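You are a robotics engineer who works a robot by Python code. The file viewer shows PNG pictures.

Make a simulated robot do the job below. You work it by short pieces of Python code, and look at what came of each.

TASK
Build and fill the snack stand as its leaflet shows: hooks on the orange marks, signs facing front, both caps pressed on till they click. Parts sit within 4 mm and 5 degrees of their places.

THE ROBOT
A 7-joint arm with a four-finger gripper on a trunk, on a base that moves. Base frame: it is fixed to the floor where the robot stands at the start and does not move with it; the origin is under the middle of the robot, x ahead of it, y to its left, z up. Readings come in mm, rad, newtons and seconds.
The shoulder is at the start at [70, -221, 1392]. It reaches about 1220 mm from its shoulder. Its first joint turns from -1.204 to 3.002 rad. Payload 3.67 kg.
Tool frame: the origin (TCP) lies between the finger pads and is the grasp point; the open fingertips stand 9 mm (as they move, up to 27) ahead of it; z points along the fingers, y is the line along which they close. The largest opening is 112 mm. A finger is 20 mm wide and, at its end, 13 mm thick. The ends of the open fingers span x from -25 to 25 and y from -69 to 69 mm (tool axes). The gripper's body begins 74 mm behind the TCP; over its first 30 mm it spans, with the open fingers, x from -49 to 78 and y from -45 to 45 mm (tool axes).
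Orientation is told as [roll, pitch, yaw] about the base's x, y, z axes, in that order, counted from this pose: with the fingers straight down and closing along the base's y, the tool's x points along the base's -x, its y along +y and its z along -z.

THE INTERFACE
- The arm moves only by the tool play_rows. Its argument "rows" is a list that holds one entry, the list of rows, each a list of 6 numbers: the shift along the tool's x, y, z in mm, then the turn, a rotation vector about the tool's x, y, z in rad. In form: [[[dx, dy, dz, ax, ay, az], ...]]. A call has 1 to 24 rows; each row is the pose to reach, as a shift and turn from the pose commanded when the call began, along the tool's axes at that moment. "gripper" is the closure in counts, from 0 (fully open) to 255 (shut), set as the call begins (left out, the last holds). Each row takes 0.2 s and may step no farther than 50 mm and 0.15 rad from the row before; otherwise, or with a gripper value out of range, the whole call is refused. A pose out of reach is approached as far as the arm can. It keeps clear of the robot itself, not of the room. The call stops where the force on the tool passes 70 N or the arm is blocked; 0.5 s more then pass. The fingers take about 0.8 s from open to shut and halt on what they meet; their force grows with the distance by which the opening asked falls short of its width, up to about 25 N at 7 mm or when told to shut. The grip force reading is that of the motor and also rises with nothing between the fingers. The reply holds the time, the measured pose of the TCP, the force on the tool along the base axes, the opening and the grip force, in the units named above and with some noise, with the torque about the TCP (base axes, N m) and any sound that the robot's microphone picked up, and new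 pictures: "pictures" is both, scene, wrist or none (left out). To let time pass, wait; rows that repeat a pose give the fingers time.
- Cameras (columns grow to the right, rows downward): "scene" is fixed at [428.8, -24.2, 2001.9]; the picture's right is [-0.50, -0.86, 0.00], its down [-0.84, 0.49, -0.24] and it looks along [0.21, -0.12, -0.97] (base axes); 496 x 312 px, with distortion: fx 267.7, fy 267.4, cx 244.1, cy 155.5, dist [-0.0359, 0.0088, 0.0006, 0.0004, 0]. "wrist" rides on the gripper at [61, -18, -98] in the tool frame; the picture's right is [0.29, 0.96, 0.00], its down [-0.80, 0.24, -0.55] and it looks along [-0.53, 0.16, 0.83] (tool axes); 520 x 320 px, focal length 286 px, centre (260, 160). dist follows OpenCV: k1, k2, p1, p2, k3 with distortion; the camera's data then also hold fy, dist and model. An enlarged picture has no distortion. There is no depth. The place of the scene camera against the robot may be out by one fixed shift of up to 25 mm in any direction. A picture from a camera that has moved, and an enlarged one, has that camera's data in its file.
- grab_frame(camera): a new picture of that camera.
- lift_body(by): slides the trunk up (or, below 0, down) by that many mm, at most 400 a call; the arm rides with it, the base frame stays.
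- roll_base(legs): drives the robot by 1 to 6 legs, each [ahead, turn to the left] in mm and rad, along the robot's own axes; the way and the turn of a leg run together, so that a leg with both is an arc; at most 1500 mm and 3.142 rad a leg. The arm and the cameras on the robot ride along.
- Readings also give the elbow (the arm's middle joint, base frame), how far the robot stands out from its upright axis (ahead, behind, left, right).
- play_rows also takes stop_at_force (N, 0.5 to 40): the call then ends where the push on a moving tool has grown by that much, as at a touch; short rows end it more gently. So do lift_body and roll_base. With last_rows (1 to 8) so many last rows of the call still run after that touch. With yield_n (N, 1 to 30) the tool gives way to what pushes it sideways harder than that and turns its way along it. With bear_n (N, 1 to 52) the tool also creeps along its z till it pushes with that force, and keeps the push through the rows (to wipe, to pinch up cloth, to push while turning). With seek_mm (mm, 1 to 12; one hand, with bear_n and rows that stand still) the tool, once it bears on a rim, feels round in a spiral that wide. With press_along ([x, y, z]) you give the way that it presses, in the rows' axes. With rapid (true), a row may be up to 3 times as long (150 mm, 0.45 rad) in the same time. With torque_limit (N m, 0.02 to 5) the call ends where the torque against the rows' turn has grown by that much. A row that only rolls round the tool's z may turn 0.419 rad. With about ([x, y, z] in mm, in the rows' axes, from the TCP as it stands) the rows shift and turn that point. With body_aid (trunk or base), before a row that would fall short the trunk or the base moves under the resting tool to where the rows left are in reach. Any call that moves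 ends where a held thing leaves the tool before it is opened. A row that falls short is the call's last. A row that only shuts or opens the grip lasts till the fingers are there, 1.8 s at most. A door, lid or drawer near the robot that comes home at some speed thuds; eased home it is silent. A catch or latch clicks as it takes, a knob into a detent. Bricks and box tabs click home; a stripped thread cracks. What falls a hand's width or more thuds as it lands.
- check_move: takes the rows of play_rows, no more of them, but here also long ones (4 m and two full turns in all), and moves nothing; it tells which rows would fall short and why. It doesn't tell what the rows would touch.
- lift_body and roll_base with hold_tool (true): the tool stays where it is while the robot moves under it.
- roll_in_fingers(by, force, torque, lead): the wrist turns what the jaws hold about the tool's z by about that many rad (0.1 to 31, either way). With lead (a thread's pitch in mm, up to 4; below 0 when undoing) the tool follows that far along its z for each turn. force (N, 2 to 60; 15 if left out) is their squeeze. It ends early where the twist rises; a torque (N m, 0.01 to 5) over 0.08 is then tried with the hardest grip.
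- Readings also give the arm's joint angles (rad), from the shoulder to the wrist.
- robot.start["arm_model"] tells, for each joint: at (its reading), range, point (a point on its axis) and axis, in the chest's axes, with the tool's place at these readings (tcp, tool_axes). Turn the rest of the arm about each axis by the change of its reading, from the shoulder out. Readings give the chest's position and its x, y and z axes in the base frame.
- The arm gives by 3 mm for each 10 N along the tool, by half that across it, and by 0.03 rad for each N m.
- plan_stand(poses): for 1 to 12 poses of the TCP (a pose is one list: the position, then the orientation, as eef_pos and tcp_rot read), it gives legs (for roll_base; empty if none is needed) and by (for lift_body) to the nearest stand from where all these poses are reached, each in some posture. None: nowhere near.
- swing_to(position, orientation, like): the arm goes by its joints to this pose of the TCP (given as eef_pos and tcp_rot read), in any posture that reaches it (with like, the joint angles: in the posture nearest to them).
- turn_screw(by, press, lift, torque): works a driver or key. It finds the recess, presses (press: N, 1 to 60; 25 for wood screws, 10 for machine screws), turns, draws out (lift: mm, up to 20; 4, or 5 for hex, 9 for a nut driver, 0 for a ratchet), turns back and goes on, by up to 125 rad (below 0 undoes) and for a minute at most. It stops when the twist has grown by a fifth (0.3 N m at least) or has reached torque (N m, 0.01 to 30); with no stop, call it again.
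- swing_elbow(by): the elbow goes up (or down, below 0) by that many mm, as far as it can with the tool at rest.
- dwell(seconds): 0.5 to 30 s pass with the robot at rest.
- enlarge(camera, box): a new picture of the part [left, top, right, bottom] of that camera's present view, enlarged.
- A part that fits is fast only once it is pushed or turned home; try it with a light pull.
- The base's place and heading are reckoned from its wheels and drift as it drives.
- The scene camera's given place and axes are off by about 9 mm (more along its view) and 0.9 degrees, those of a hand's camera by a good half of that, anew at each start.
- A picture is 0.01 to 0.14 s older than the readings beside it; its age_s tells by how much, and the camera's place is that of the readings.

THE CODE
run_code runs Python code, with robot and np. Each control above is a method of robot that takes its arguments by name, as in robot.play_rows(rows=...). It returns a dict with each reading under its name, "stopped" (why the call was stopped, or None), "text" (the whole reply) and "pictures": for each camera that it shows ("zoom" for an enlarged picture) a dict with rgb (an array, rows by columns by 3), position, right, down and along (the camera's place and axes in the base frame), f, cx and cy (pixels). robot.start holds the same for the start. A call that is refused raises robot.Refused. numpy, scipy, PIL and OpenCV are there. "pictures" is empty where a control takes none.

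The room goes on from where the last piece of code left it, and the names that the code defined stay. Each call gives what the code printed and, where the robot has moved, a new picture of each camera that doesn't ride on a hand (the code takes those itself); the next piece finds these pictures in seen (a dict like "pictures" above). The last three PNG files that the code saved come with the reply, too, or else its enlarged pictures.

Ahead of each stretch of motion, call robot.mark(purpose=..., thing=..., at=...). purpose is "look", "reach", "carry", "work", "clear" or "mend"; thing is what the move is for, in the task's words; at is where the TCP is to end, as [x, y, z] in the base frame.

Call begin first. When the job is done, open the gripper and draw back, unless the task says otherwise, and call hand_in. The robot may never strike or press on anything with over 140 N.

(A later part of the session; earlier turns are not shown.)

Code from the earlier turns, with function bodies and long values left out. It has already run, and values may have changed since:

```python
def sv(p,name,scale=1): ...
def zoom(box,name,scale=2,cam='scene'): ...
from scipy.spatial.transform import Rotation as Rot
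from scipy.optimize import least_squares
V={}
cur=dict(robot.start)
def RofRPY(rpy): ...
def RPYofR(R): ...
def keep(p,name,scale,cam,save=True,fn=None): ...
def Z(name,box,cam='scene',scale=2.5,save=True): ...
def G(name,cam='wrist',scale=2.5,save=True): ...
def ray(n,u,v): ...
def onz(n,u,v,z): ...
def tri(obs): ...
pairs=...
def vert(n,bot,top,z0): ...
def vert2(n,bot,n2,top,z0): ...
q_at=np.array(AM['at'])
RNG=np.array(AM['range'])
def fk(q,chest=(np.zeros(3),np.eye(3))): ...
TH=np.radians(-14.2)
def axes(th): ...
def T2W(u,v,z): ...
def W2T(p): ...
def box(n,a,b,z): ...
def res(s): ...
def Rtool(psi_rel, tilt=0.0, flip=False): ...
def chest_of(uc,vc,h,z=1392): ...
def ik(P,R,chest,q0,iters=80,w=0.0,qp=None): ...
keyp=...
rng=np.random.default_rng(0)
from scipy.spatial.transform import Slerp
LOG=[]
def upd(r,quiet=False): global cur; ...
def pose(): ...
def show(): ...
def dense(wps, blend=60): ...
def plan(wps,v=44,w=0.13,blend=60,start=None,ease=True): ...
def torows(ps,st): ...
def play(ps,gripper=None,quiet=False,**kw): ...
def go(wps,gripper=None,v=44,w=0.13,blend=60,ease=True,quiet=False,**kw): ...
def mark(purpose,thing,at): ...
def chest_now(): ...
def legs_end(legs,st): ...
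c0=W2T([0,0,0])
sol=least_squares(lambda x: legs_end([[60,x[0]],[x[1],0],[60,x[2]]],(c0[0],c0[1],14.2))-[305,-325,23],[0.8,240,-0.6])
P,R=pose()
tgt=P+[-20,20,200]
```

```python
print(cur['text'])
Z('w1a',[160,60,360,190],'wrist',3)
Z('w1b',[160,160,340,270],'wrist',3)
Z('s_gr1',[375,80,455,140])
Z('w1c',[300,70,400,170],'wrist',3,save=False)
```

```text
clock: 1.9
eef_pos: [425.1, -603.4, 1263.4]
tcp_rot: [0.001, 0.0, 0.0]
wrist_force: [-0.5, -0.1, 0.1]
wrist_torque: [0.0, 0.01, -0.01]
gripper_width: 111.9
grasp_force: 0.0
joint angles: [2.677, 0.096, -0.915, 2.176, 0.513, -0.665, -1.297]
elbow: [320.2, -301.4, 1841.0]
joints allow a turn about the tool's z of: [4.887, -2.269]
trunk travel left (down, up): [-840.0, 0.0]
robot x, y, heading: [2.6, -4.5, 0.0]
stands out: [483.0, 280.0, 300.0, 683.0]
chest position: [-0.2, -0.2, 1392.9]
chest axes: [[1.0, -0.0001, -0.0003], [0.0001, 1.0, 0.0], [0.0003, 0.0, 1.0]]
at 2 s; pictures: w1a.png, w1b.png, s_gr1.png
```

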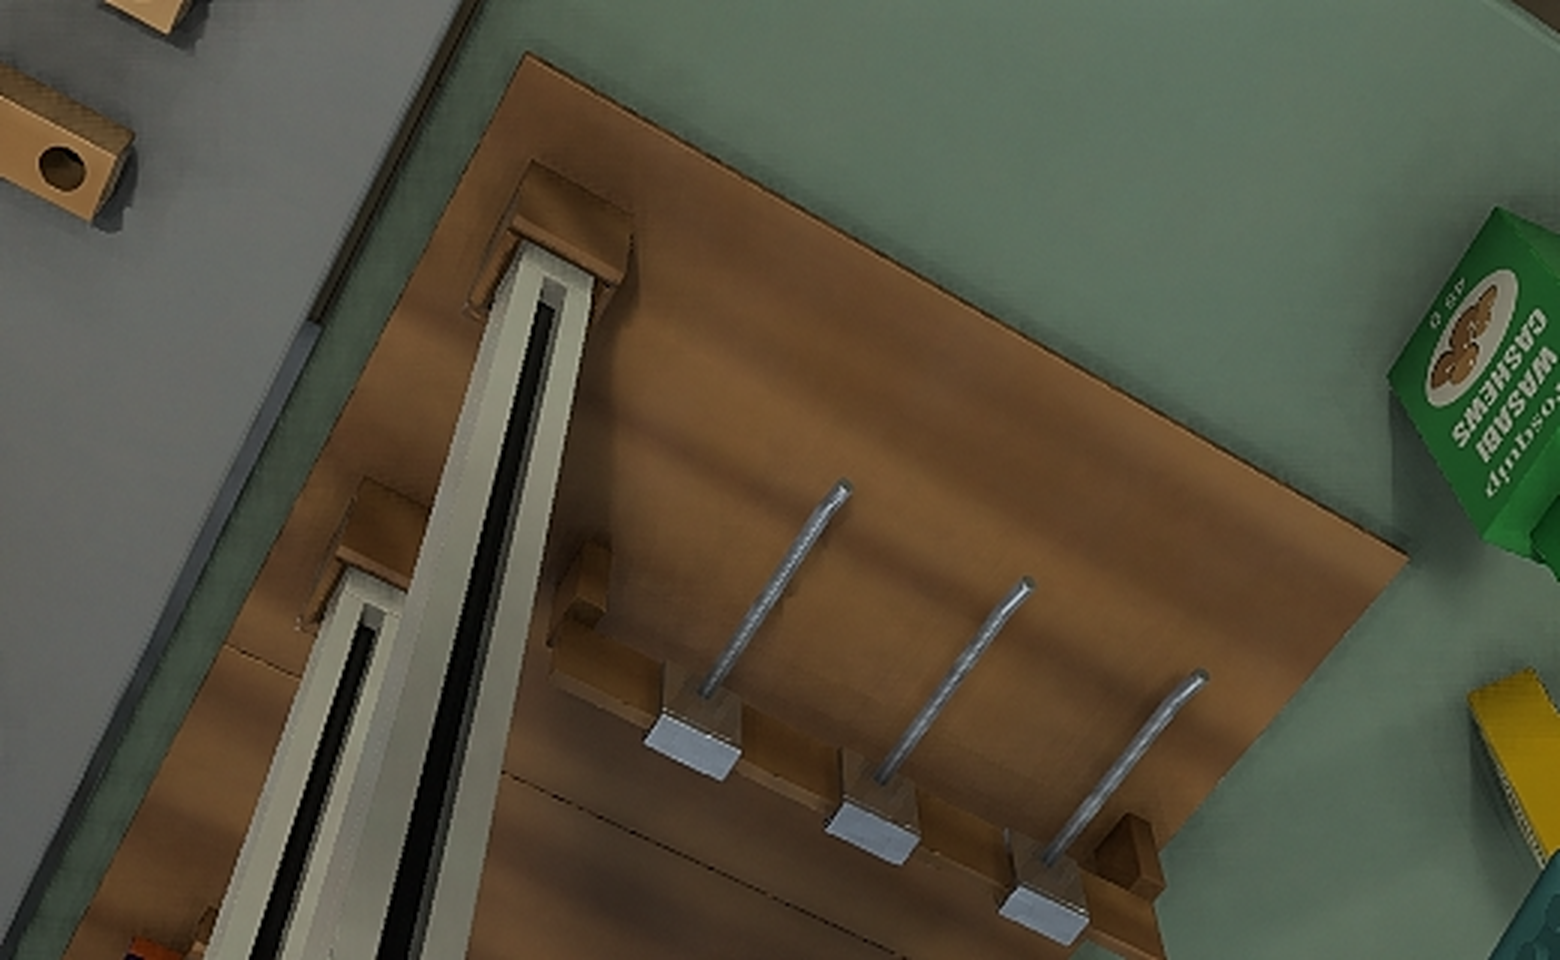

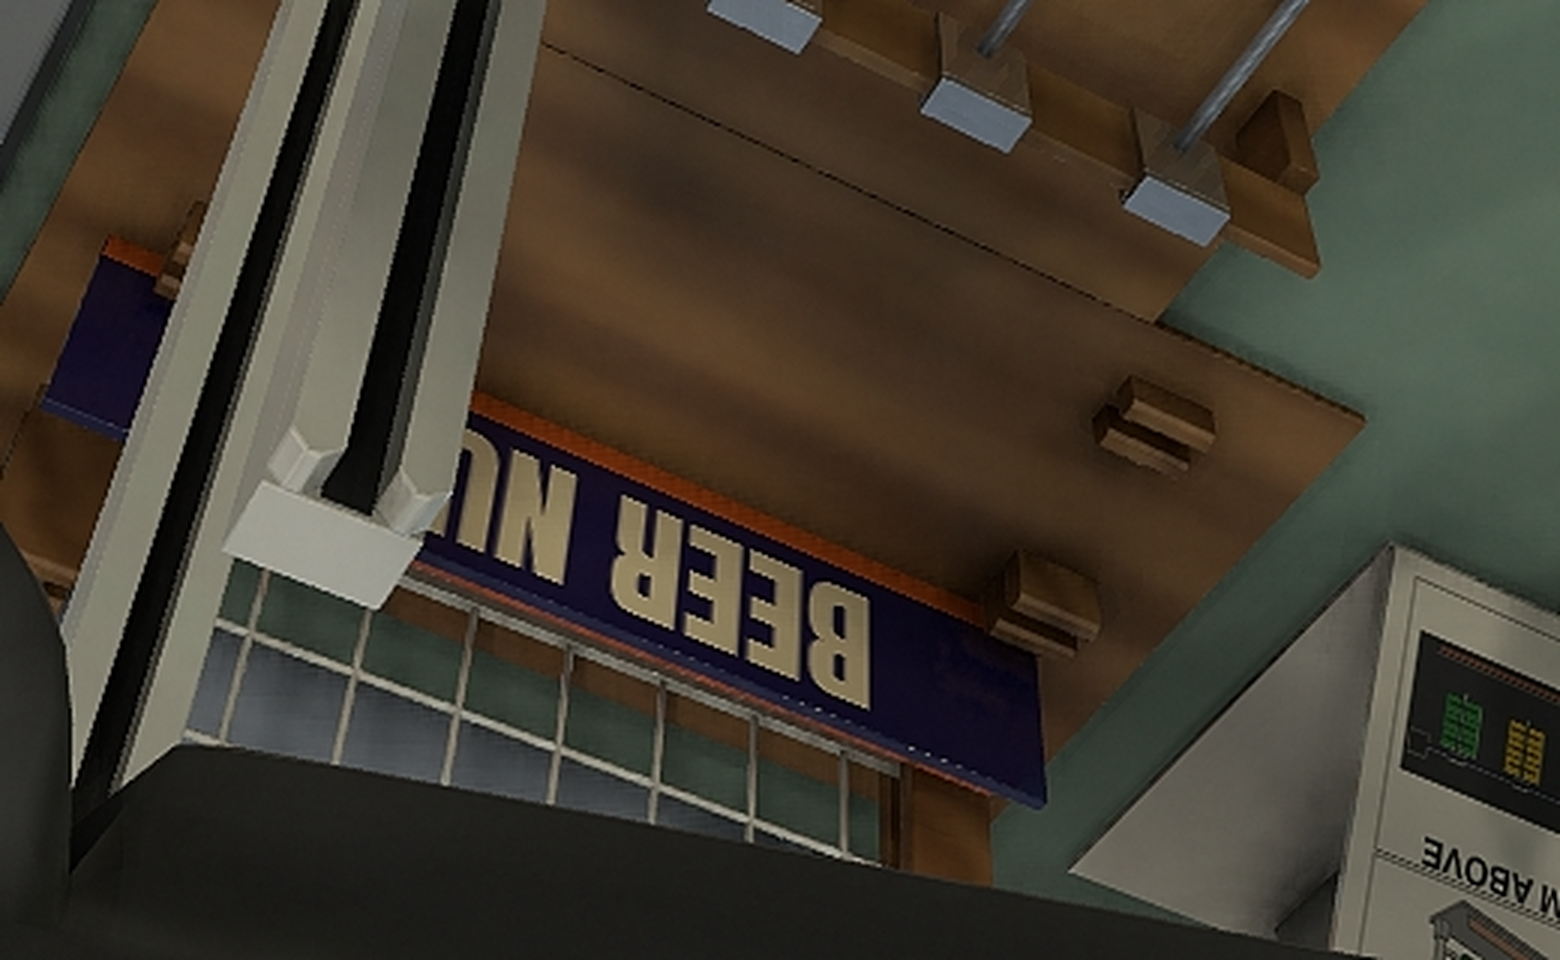

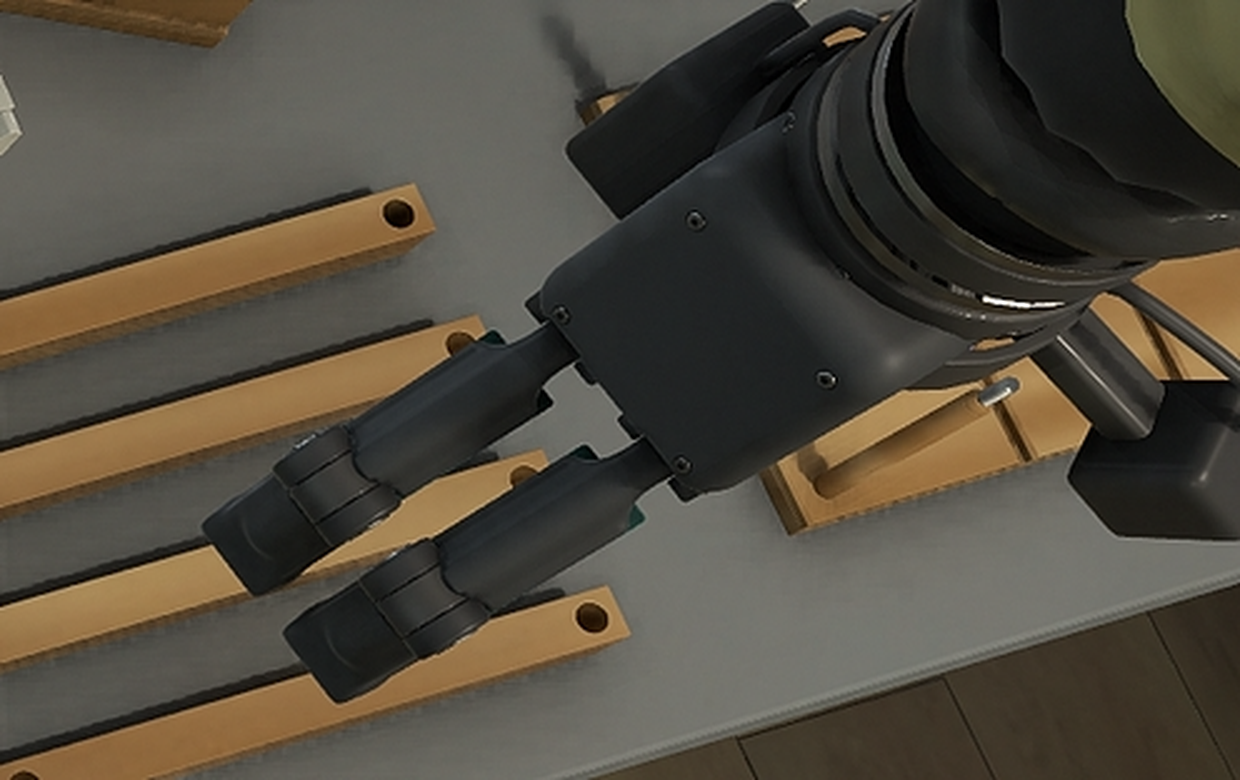

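```python
mark('reach','first post (drive up to the table)',T2W(715,325,1263))
r=upd(robot.roll_base(legs=[[60,0.82],[232,0],[60,-0.67]]))
print(r['text'])
G('w2',scale=2); G('s2','scene',3)
print(V['s2']['position'])
```

```text
t 7.7 T [ 703.2  298.8 1263. ] rot [0.002, 0.0, 0.153] F [-0.3, -0.2, 0.5] Tq [-0.01, -0.02, 0.0] w 111.9 gf 0.1 | q [2.679, 0.098, -0.911, 2.176, 0.51, -0.663, -1.292] elb [ 466.   84. 1841.] chz 1392.2 stop None []
clock: 7.7
eef_pos: [770.7, -318.5, 1263.0]
tcp_rot: [0.002, 0.0, 0.153]
wrist_force: [-0.3, -0.2, 0.5]
wrist_torque: [-0.01, -0.02, 0.0]
gripper_width: 111.9
grasp_force: 0.1
joint angles: [2.679, 0.098, -0.911, 2.176, 0.51, -0.663, -1.292]
elbow: [620.2, -35.7, 1841.1]
trunk travel left (down, up): [-841.0, -1.0]
robot x, y, heading: [257.4, 211.4, 0.155]
stands out: [483.0, 280.0, 300.0, 682.0]
chest position: [260.1, 214.4, 1392.2]
chest axes: [[0.9885, 0.1513, -0.0003], [-0.1513, 0.9885, 0.0001], [0.0003, -0.0001, 1.0]]
[ 428.7  -24.2 2001.9]
at 8 s; pictures: scene, w2.png, s2.png
```

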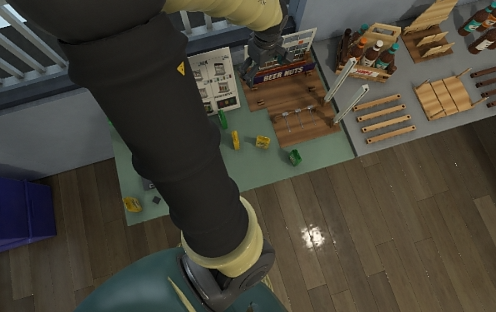

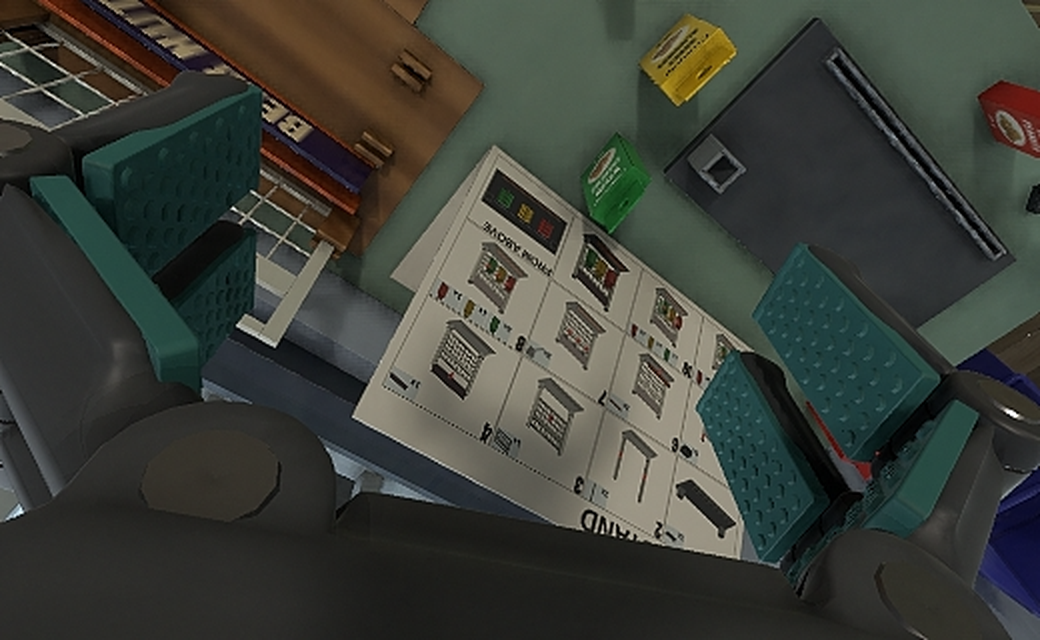

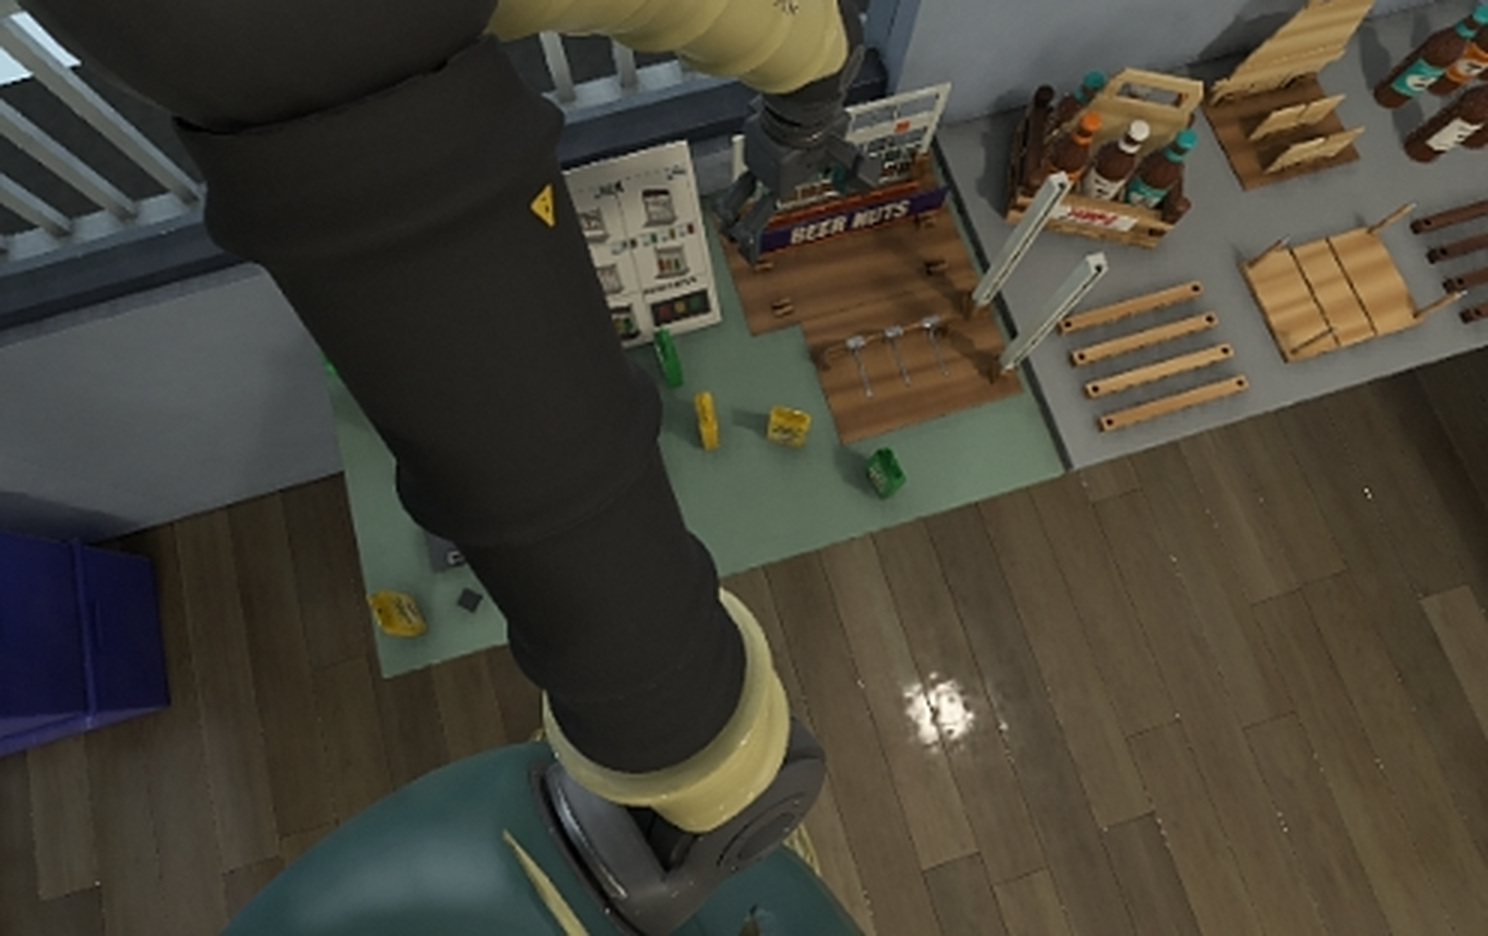

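```python
Z('w2sock',[318,50,408,105],'wrist',3)
Z('w2leaf',[225,72,315,140],'wrist',3)
Z('w2base',[390,0,520,140],'wrist',3)
```

```text
at 8 s; pictures: w2sock.png, w2leaf.png, w2base.png
```

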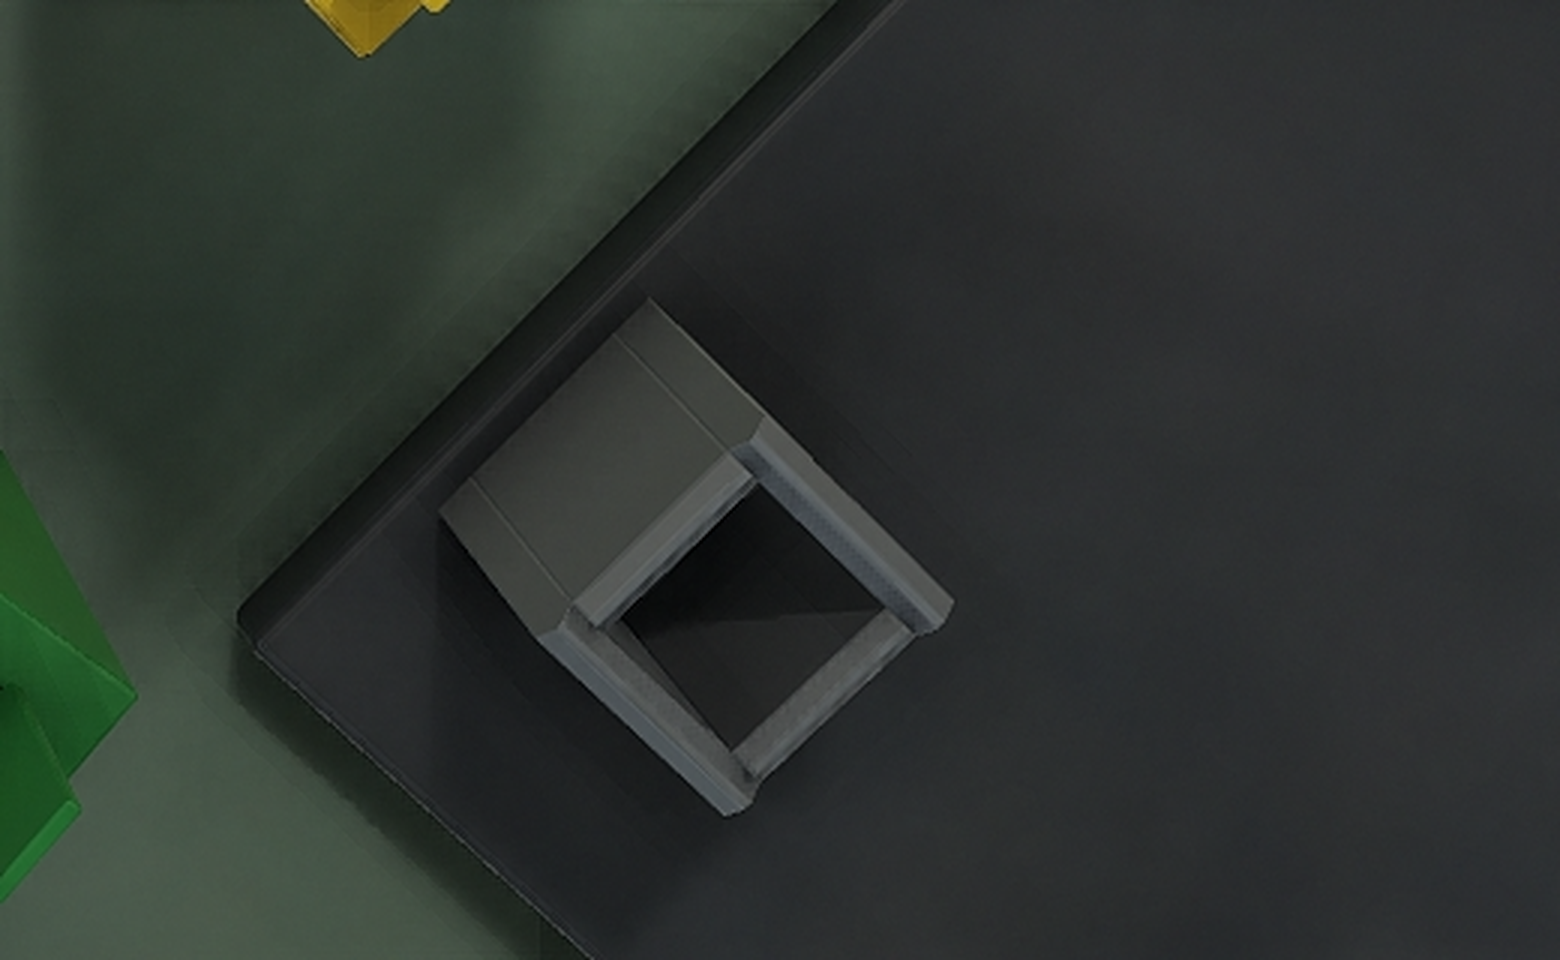

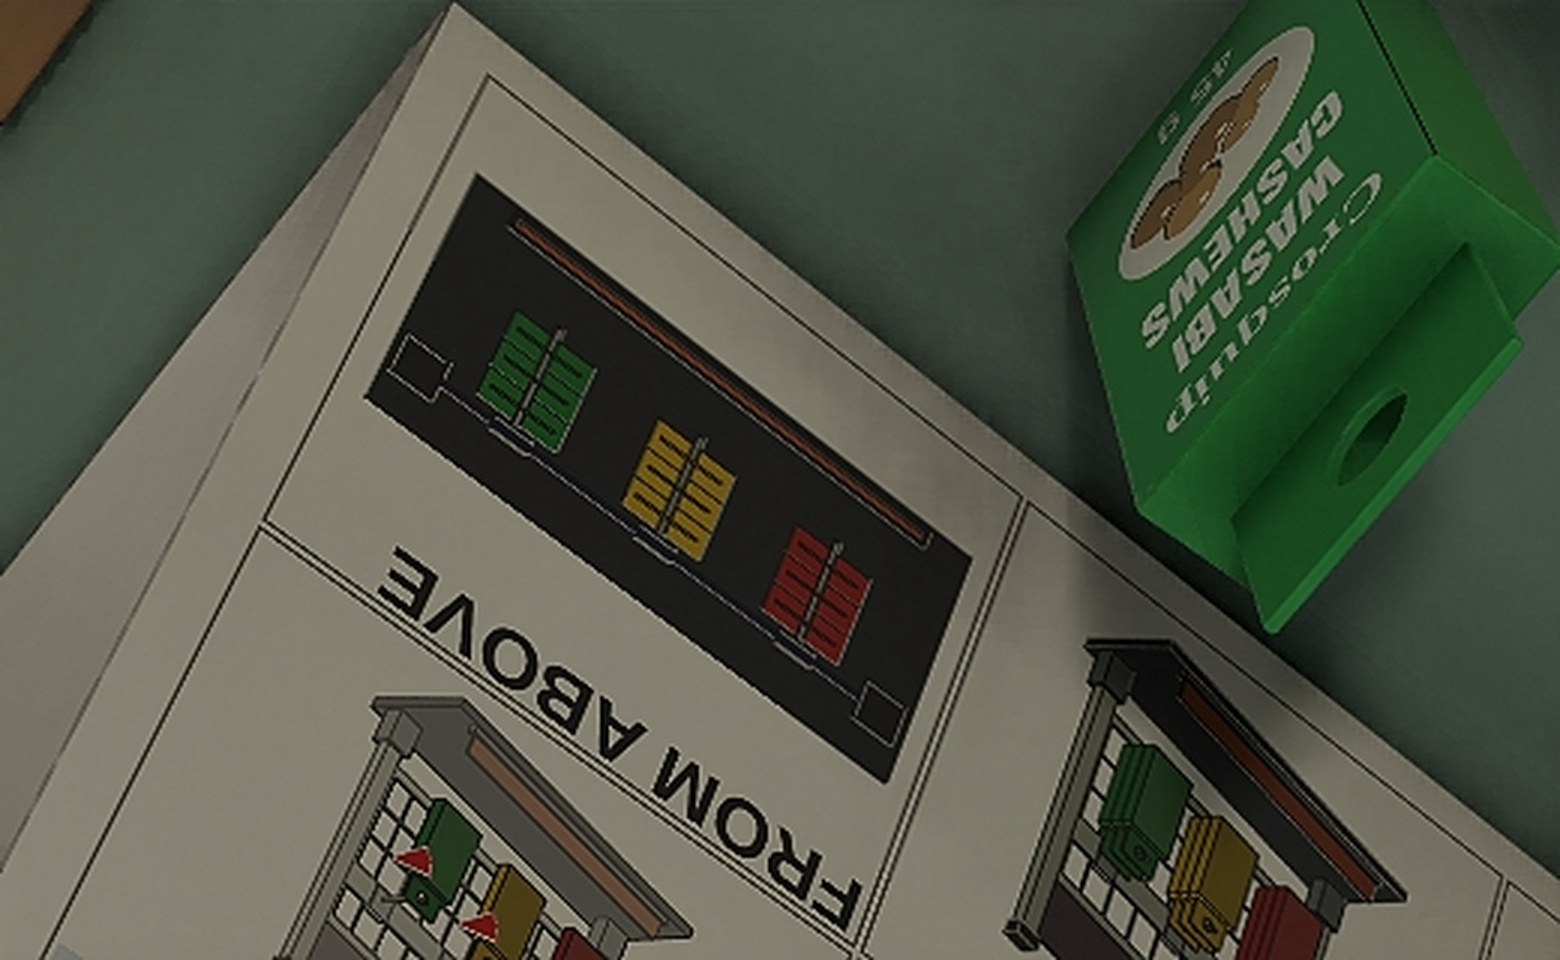

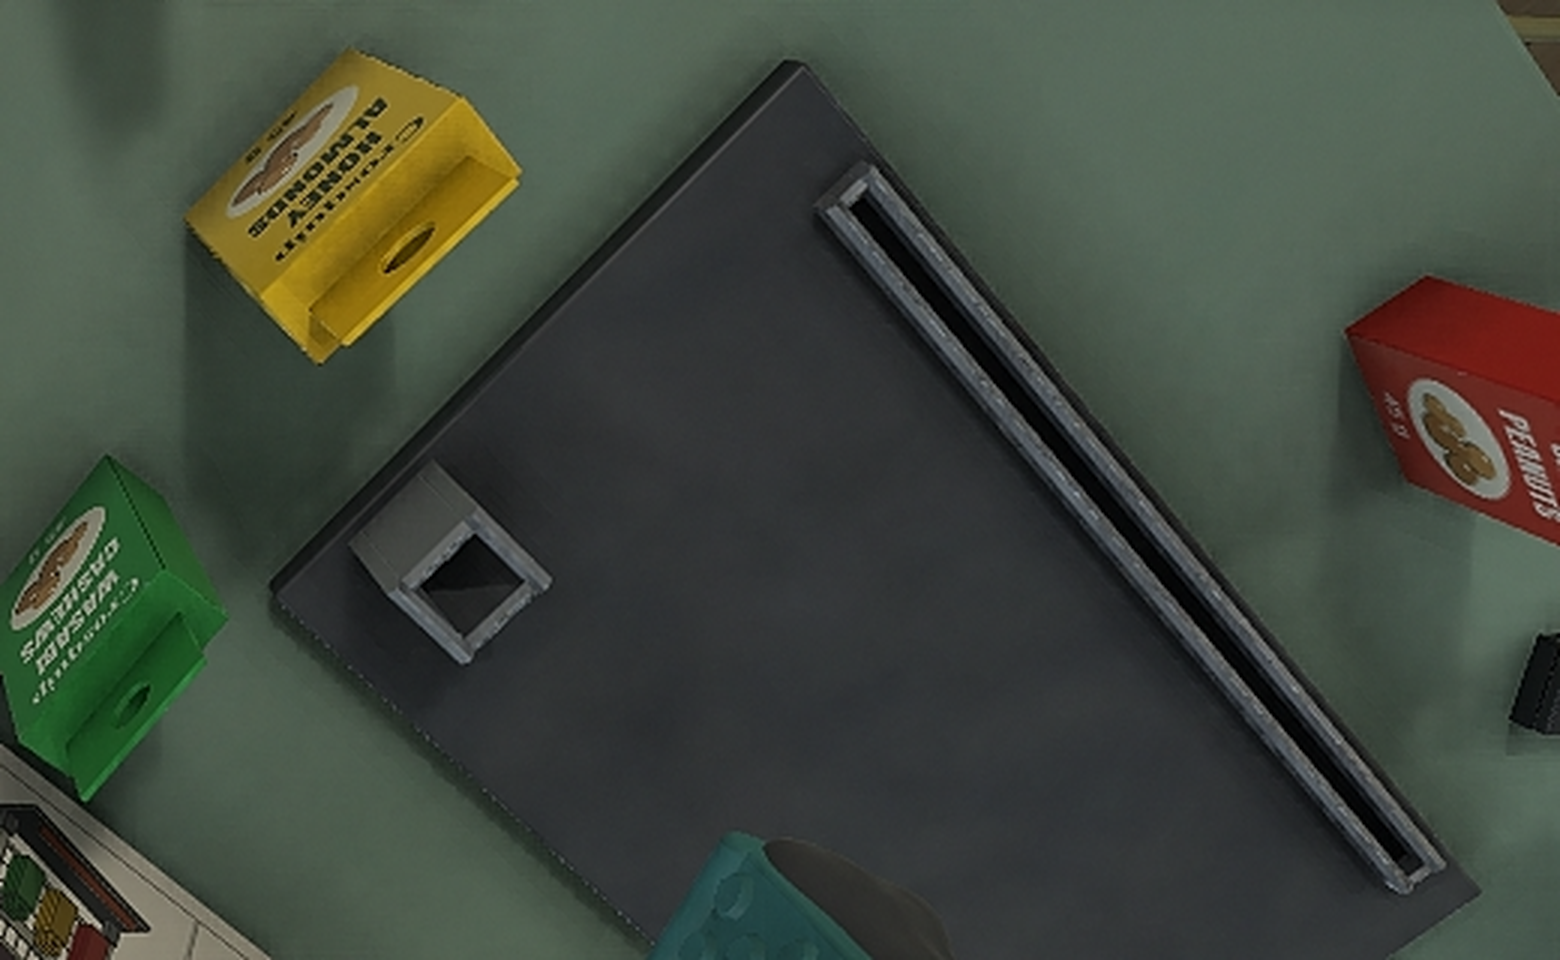

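```python
Z('w2sign',[100,20,250,135],'wrist',3)
Z('w2box',[280,0,390,125],'wrist',3)
Z('s_gr2',[232,20,302,92])
```

```text
at 8 s; pictures: w2sign.png, w2box.png, s_gr2.png
```

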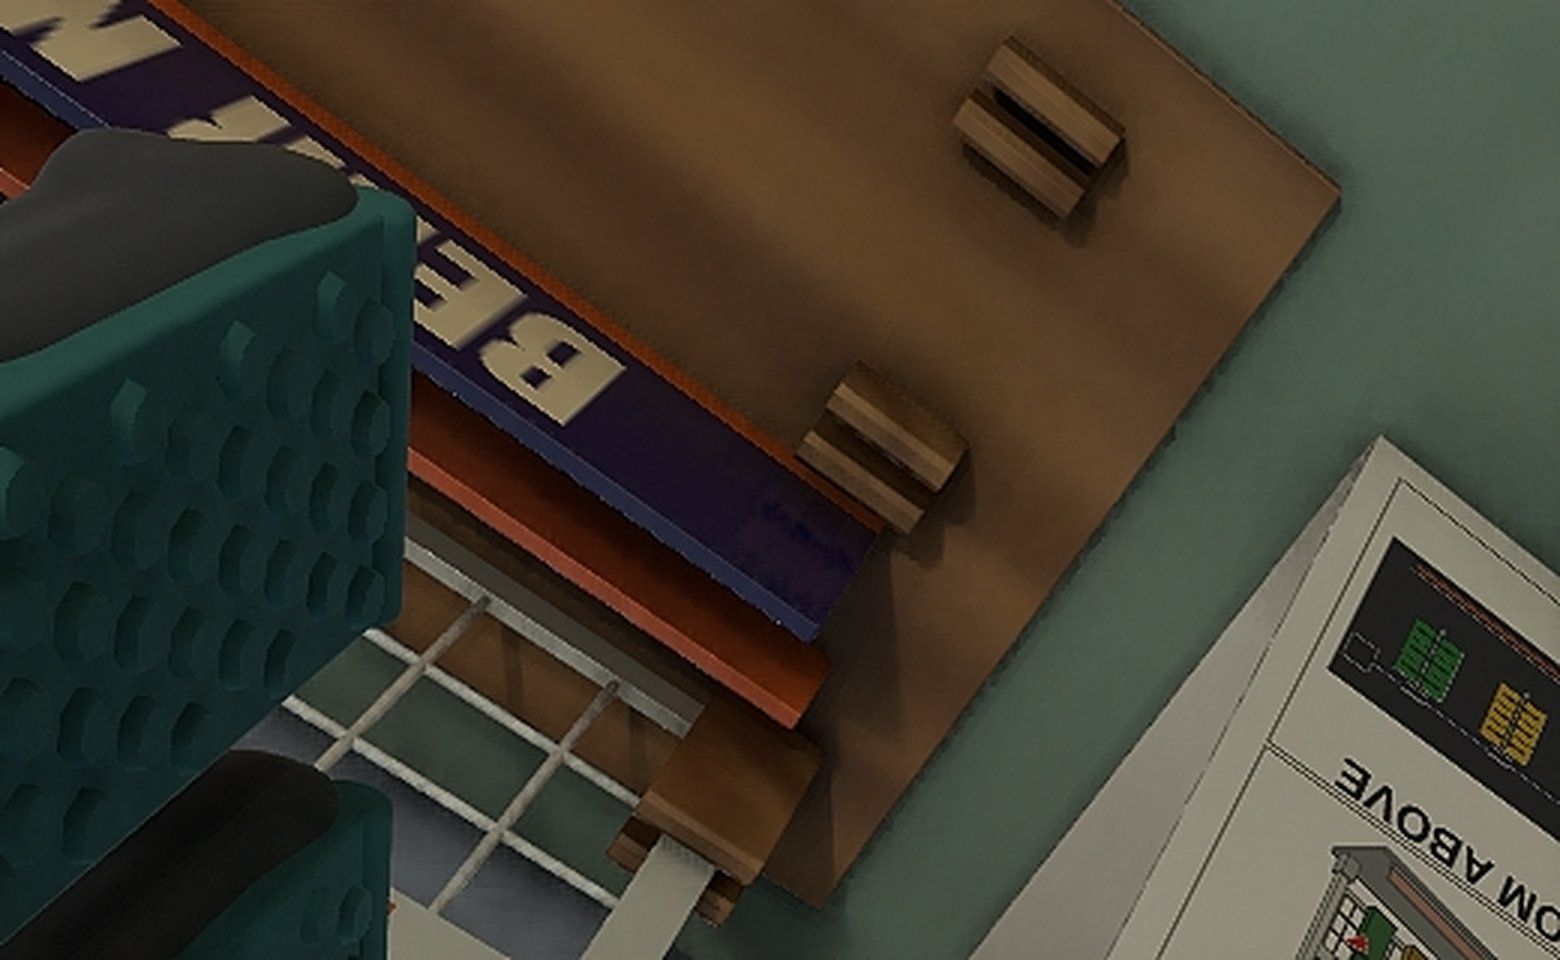

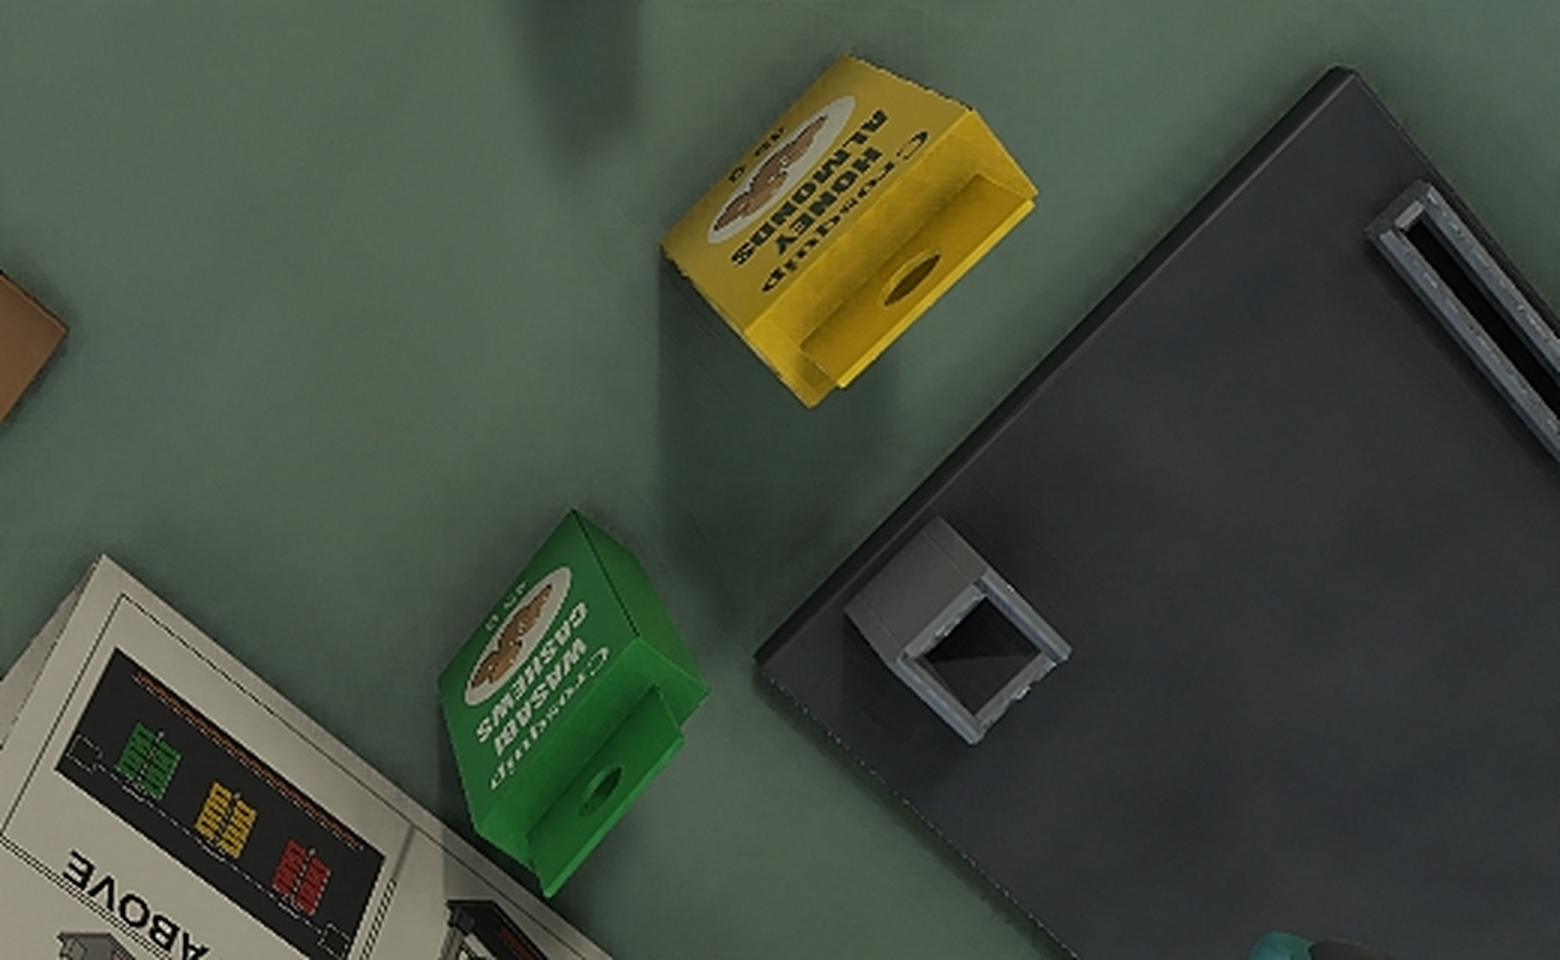

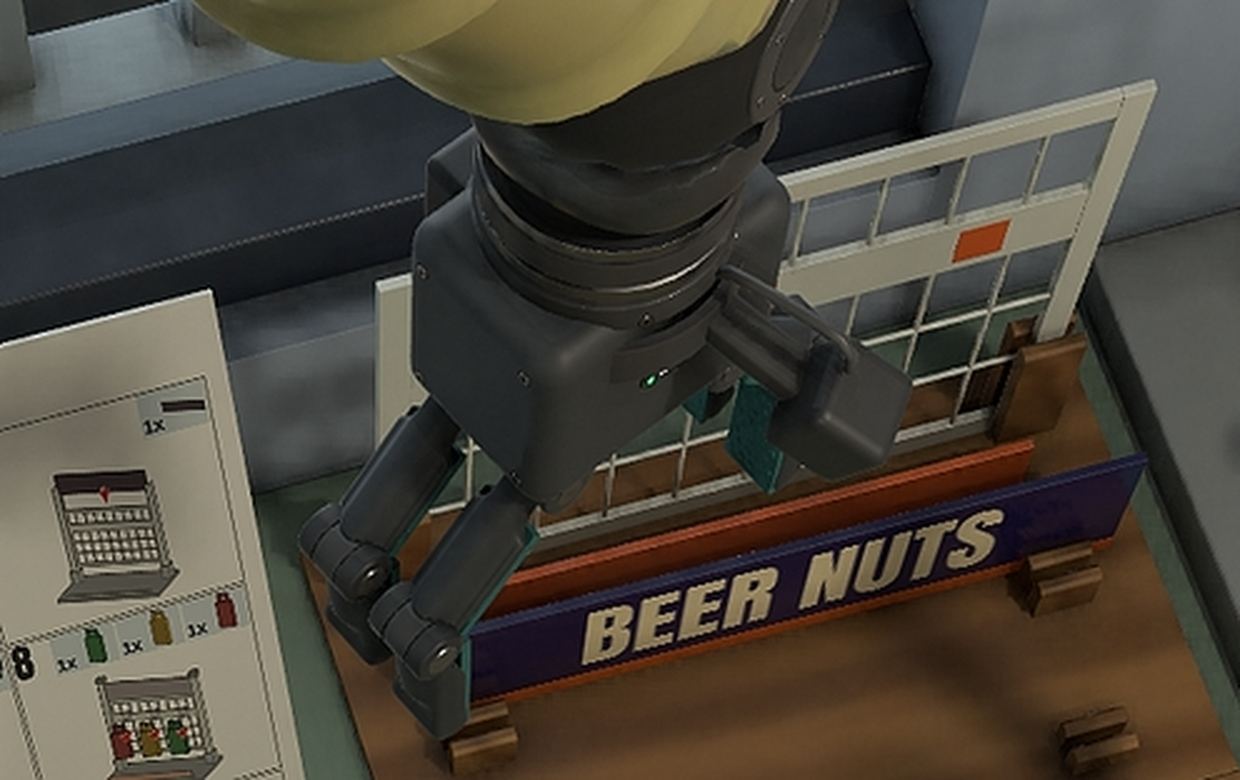

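```python
for n in ('w0','w1','w2'):
    v=V[n]; print(n,v['R'].T@(v['position']-v['tcp']),np.round(v['R'].T@v['along'],4).tolist(),np.round(v['R'].T@v['right'],4).tolist())
tgt=T2W(1053,195,1205)
ps=plan([(T2W(960,205,1255),Rtool(4)),(tgt,Rtool(0))])
print(robot.check_move(rows=[torows(ps,pose())])['text'])
mark('reach','first post',tgt)
play(ps,gripper=100)
v=G('w3',scale=3); print(v['R'].T@(v['position']-v['tcp']),np.round(v['R'].T@v['along'],4).tolist(),np.round(v['R'].T@v['right'],4).tolist())
```

```text
w0 [ 62.5  -19.2  -98.02] [-0.5298, 0.1609, 0.8327] [0.2888, 0.9574, -0.0011]
w1 [ 62.9  -19.4  -97.82] [-0.53, 0.1592, 0.8329] [0.2883, 0.9576, 0.0005]
w2 [ 62.8  -17.95 -98.04] [-0.5307, 0.1592, 0.8324] [0.2882, 0.9575, 0.0006]
every row is in reach
t 11.2 T [1045.1  192.9 1209.1] rot [-0.004, 0.002, -0.245] F [0.7, -1.3, 0.0] Tq [-0.01, 0.01, -0.02] w 68.0 gf 0.1 | q [2.735, 0.579, -1.375, 1.836, 0.452, -0.714, -1.354] elb [ 712.  103. 1770.] chz 1392.8 stop None ["joints allow a turn about the tool's z of: [4.887, -1.92]"]
[ 62.11 -17.83 -97.21] [-0.5287, 0.1612, 0.8333] [0.2895, 0.9572, -0.0014]
at 11 s; pictures: scene, w3.png
```

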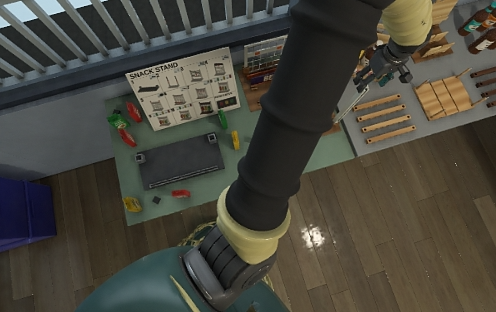

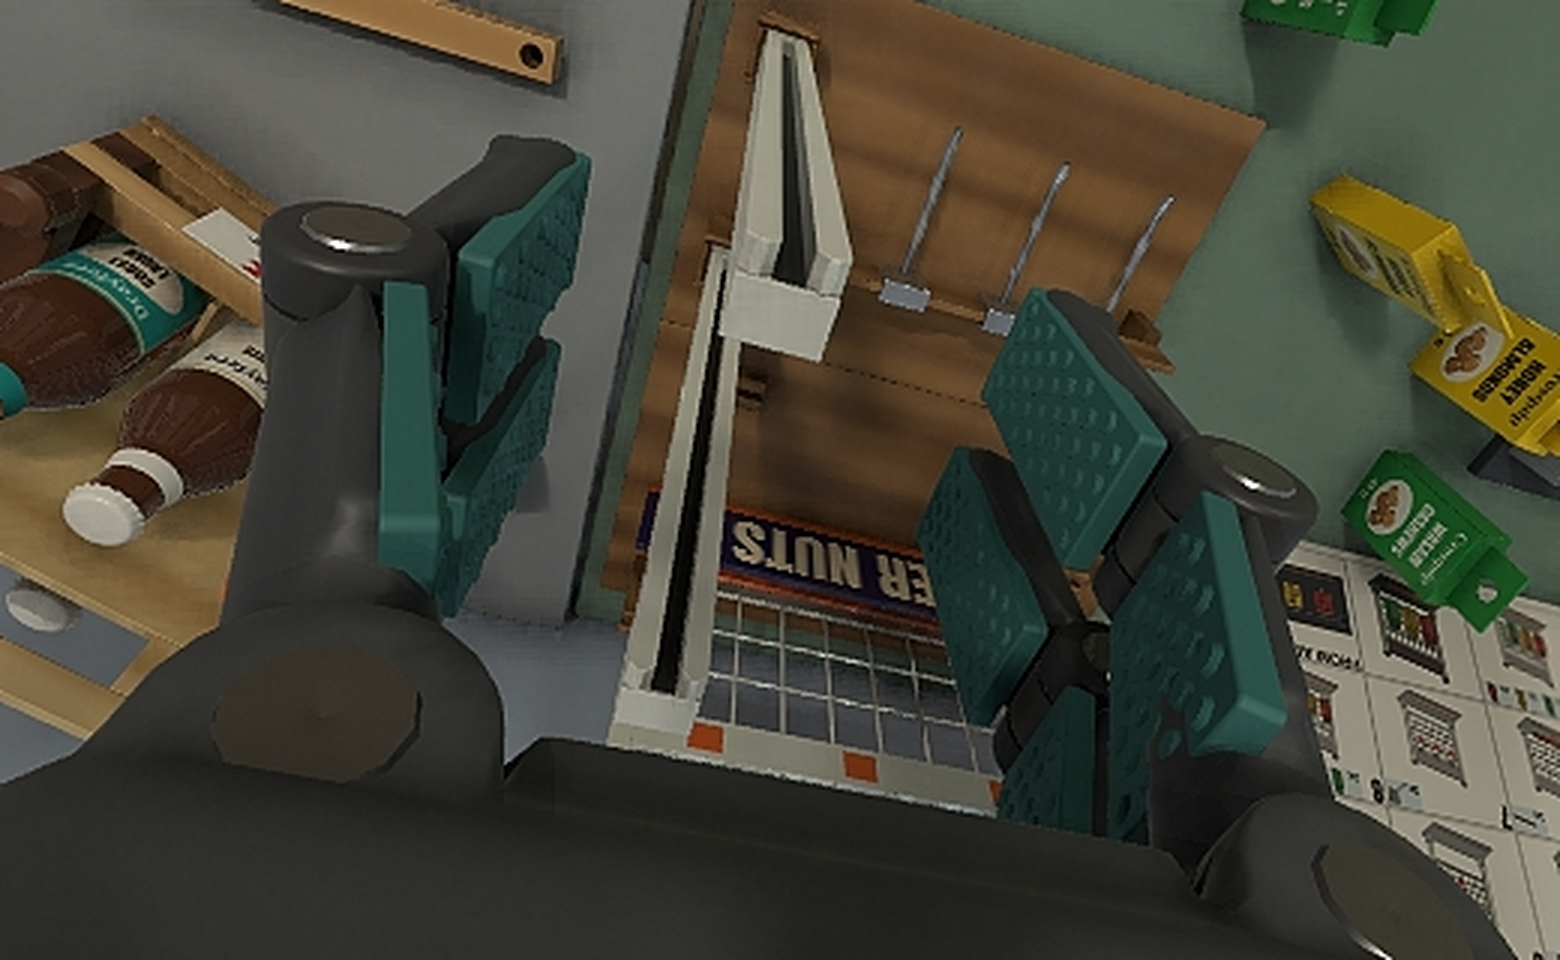

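```python
Z('w3a',[215,0,395,125],'wrist',3)
print(V['w3']['position'],V['w3a']['position'])
Z('w3b',[185,150,345,285],'wrist',3)
Z('w3c',[400,30,520,215],'wrist',3)
ch=chest_now(); p,Rr,pts,axs=fk(cur['joint angles'],ch); print(p,cur['eef_pos'],cur['text'])
```

```text
[ 519.8 -625.9 1306.5] [ 519.8 -625.9 1306.5]
[ 584.67 -624.18 1209.63] [584.1, -624.0, 1209.1] clock: 11.2
eef_pos: [584.1, -624.0, 1209.1]
tcp_rot: [-0.004, 0.002, -0.245]
wrist_force: [0.7, -1.3, 0.0]
wrist_torque: [-0.01, 0.01, -0.02]
gripper_width: 68.0
grasp_force: 0.1
joint angles: [2.735, 0.579, -1.375, 1.836, 0.452, -0.714, -1.354]
elbow: [578.7, -279.5, 1770.3]
joints allow a turn about the tool's z of: [4.887, -1.92]
trunk travel left (down, up): [-841.0, -1.0]
robot x, y, heading: [257.3, 211.4, 0.157]
stands out: [318.0, 280.0, 300.0, 941.0]
chest position: [259.6, 210.8, 1392.8]
chest axes: [[0.9883, 0.1523, -0.0001], [-0.1523, 0.9883, 0.0025], [0.0005, -0.0024, 1.0]]
at 11 s; pictures: w3a.png, w3b.png, w3c.png
```

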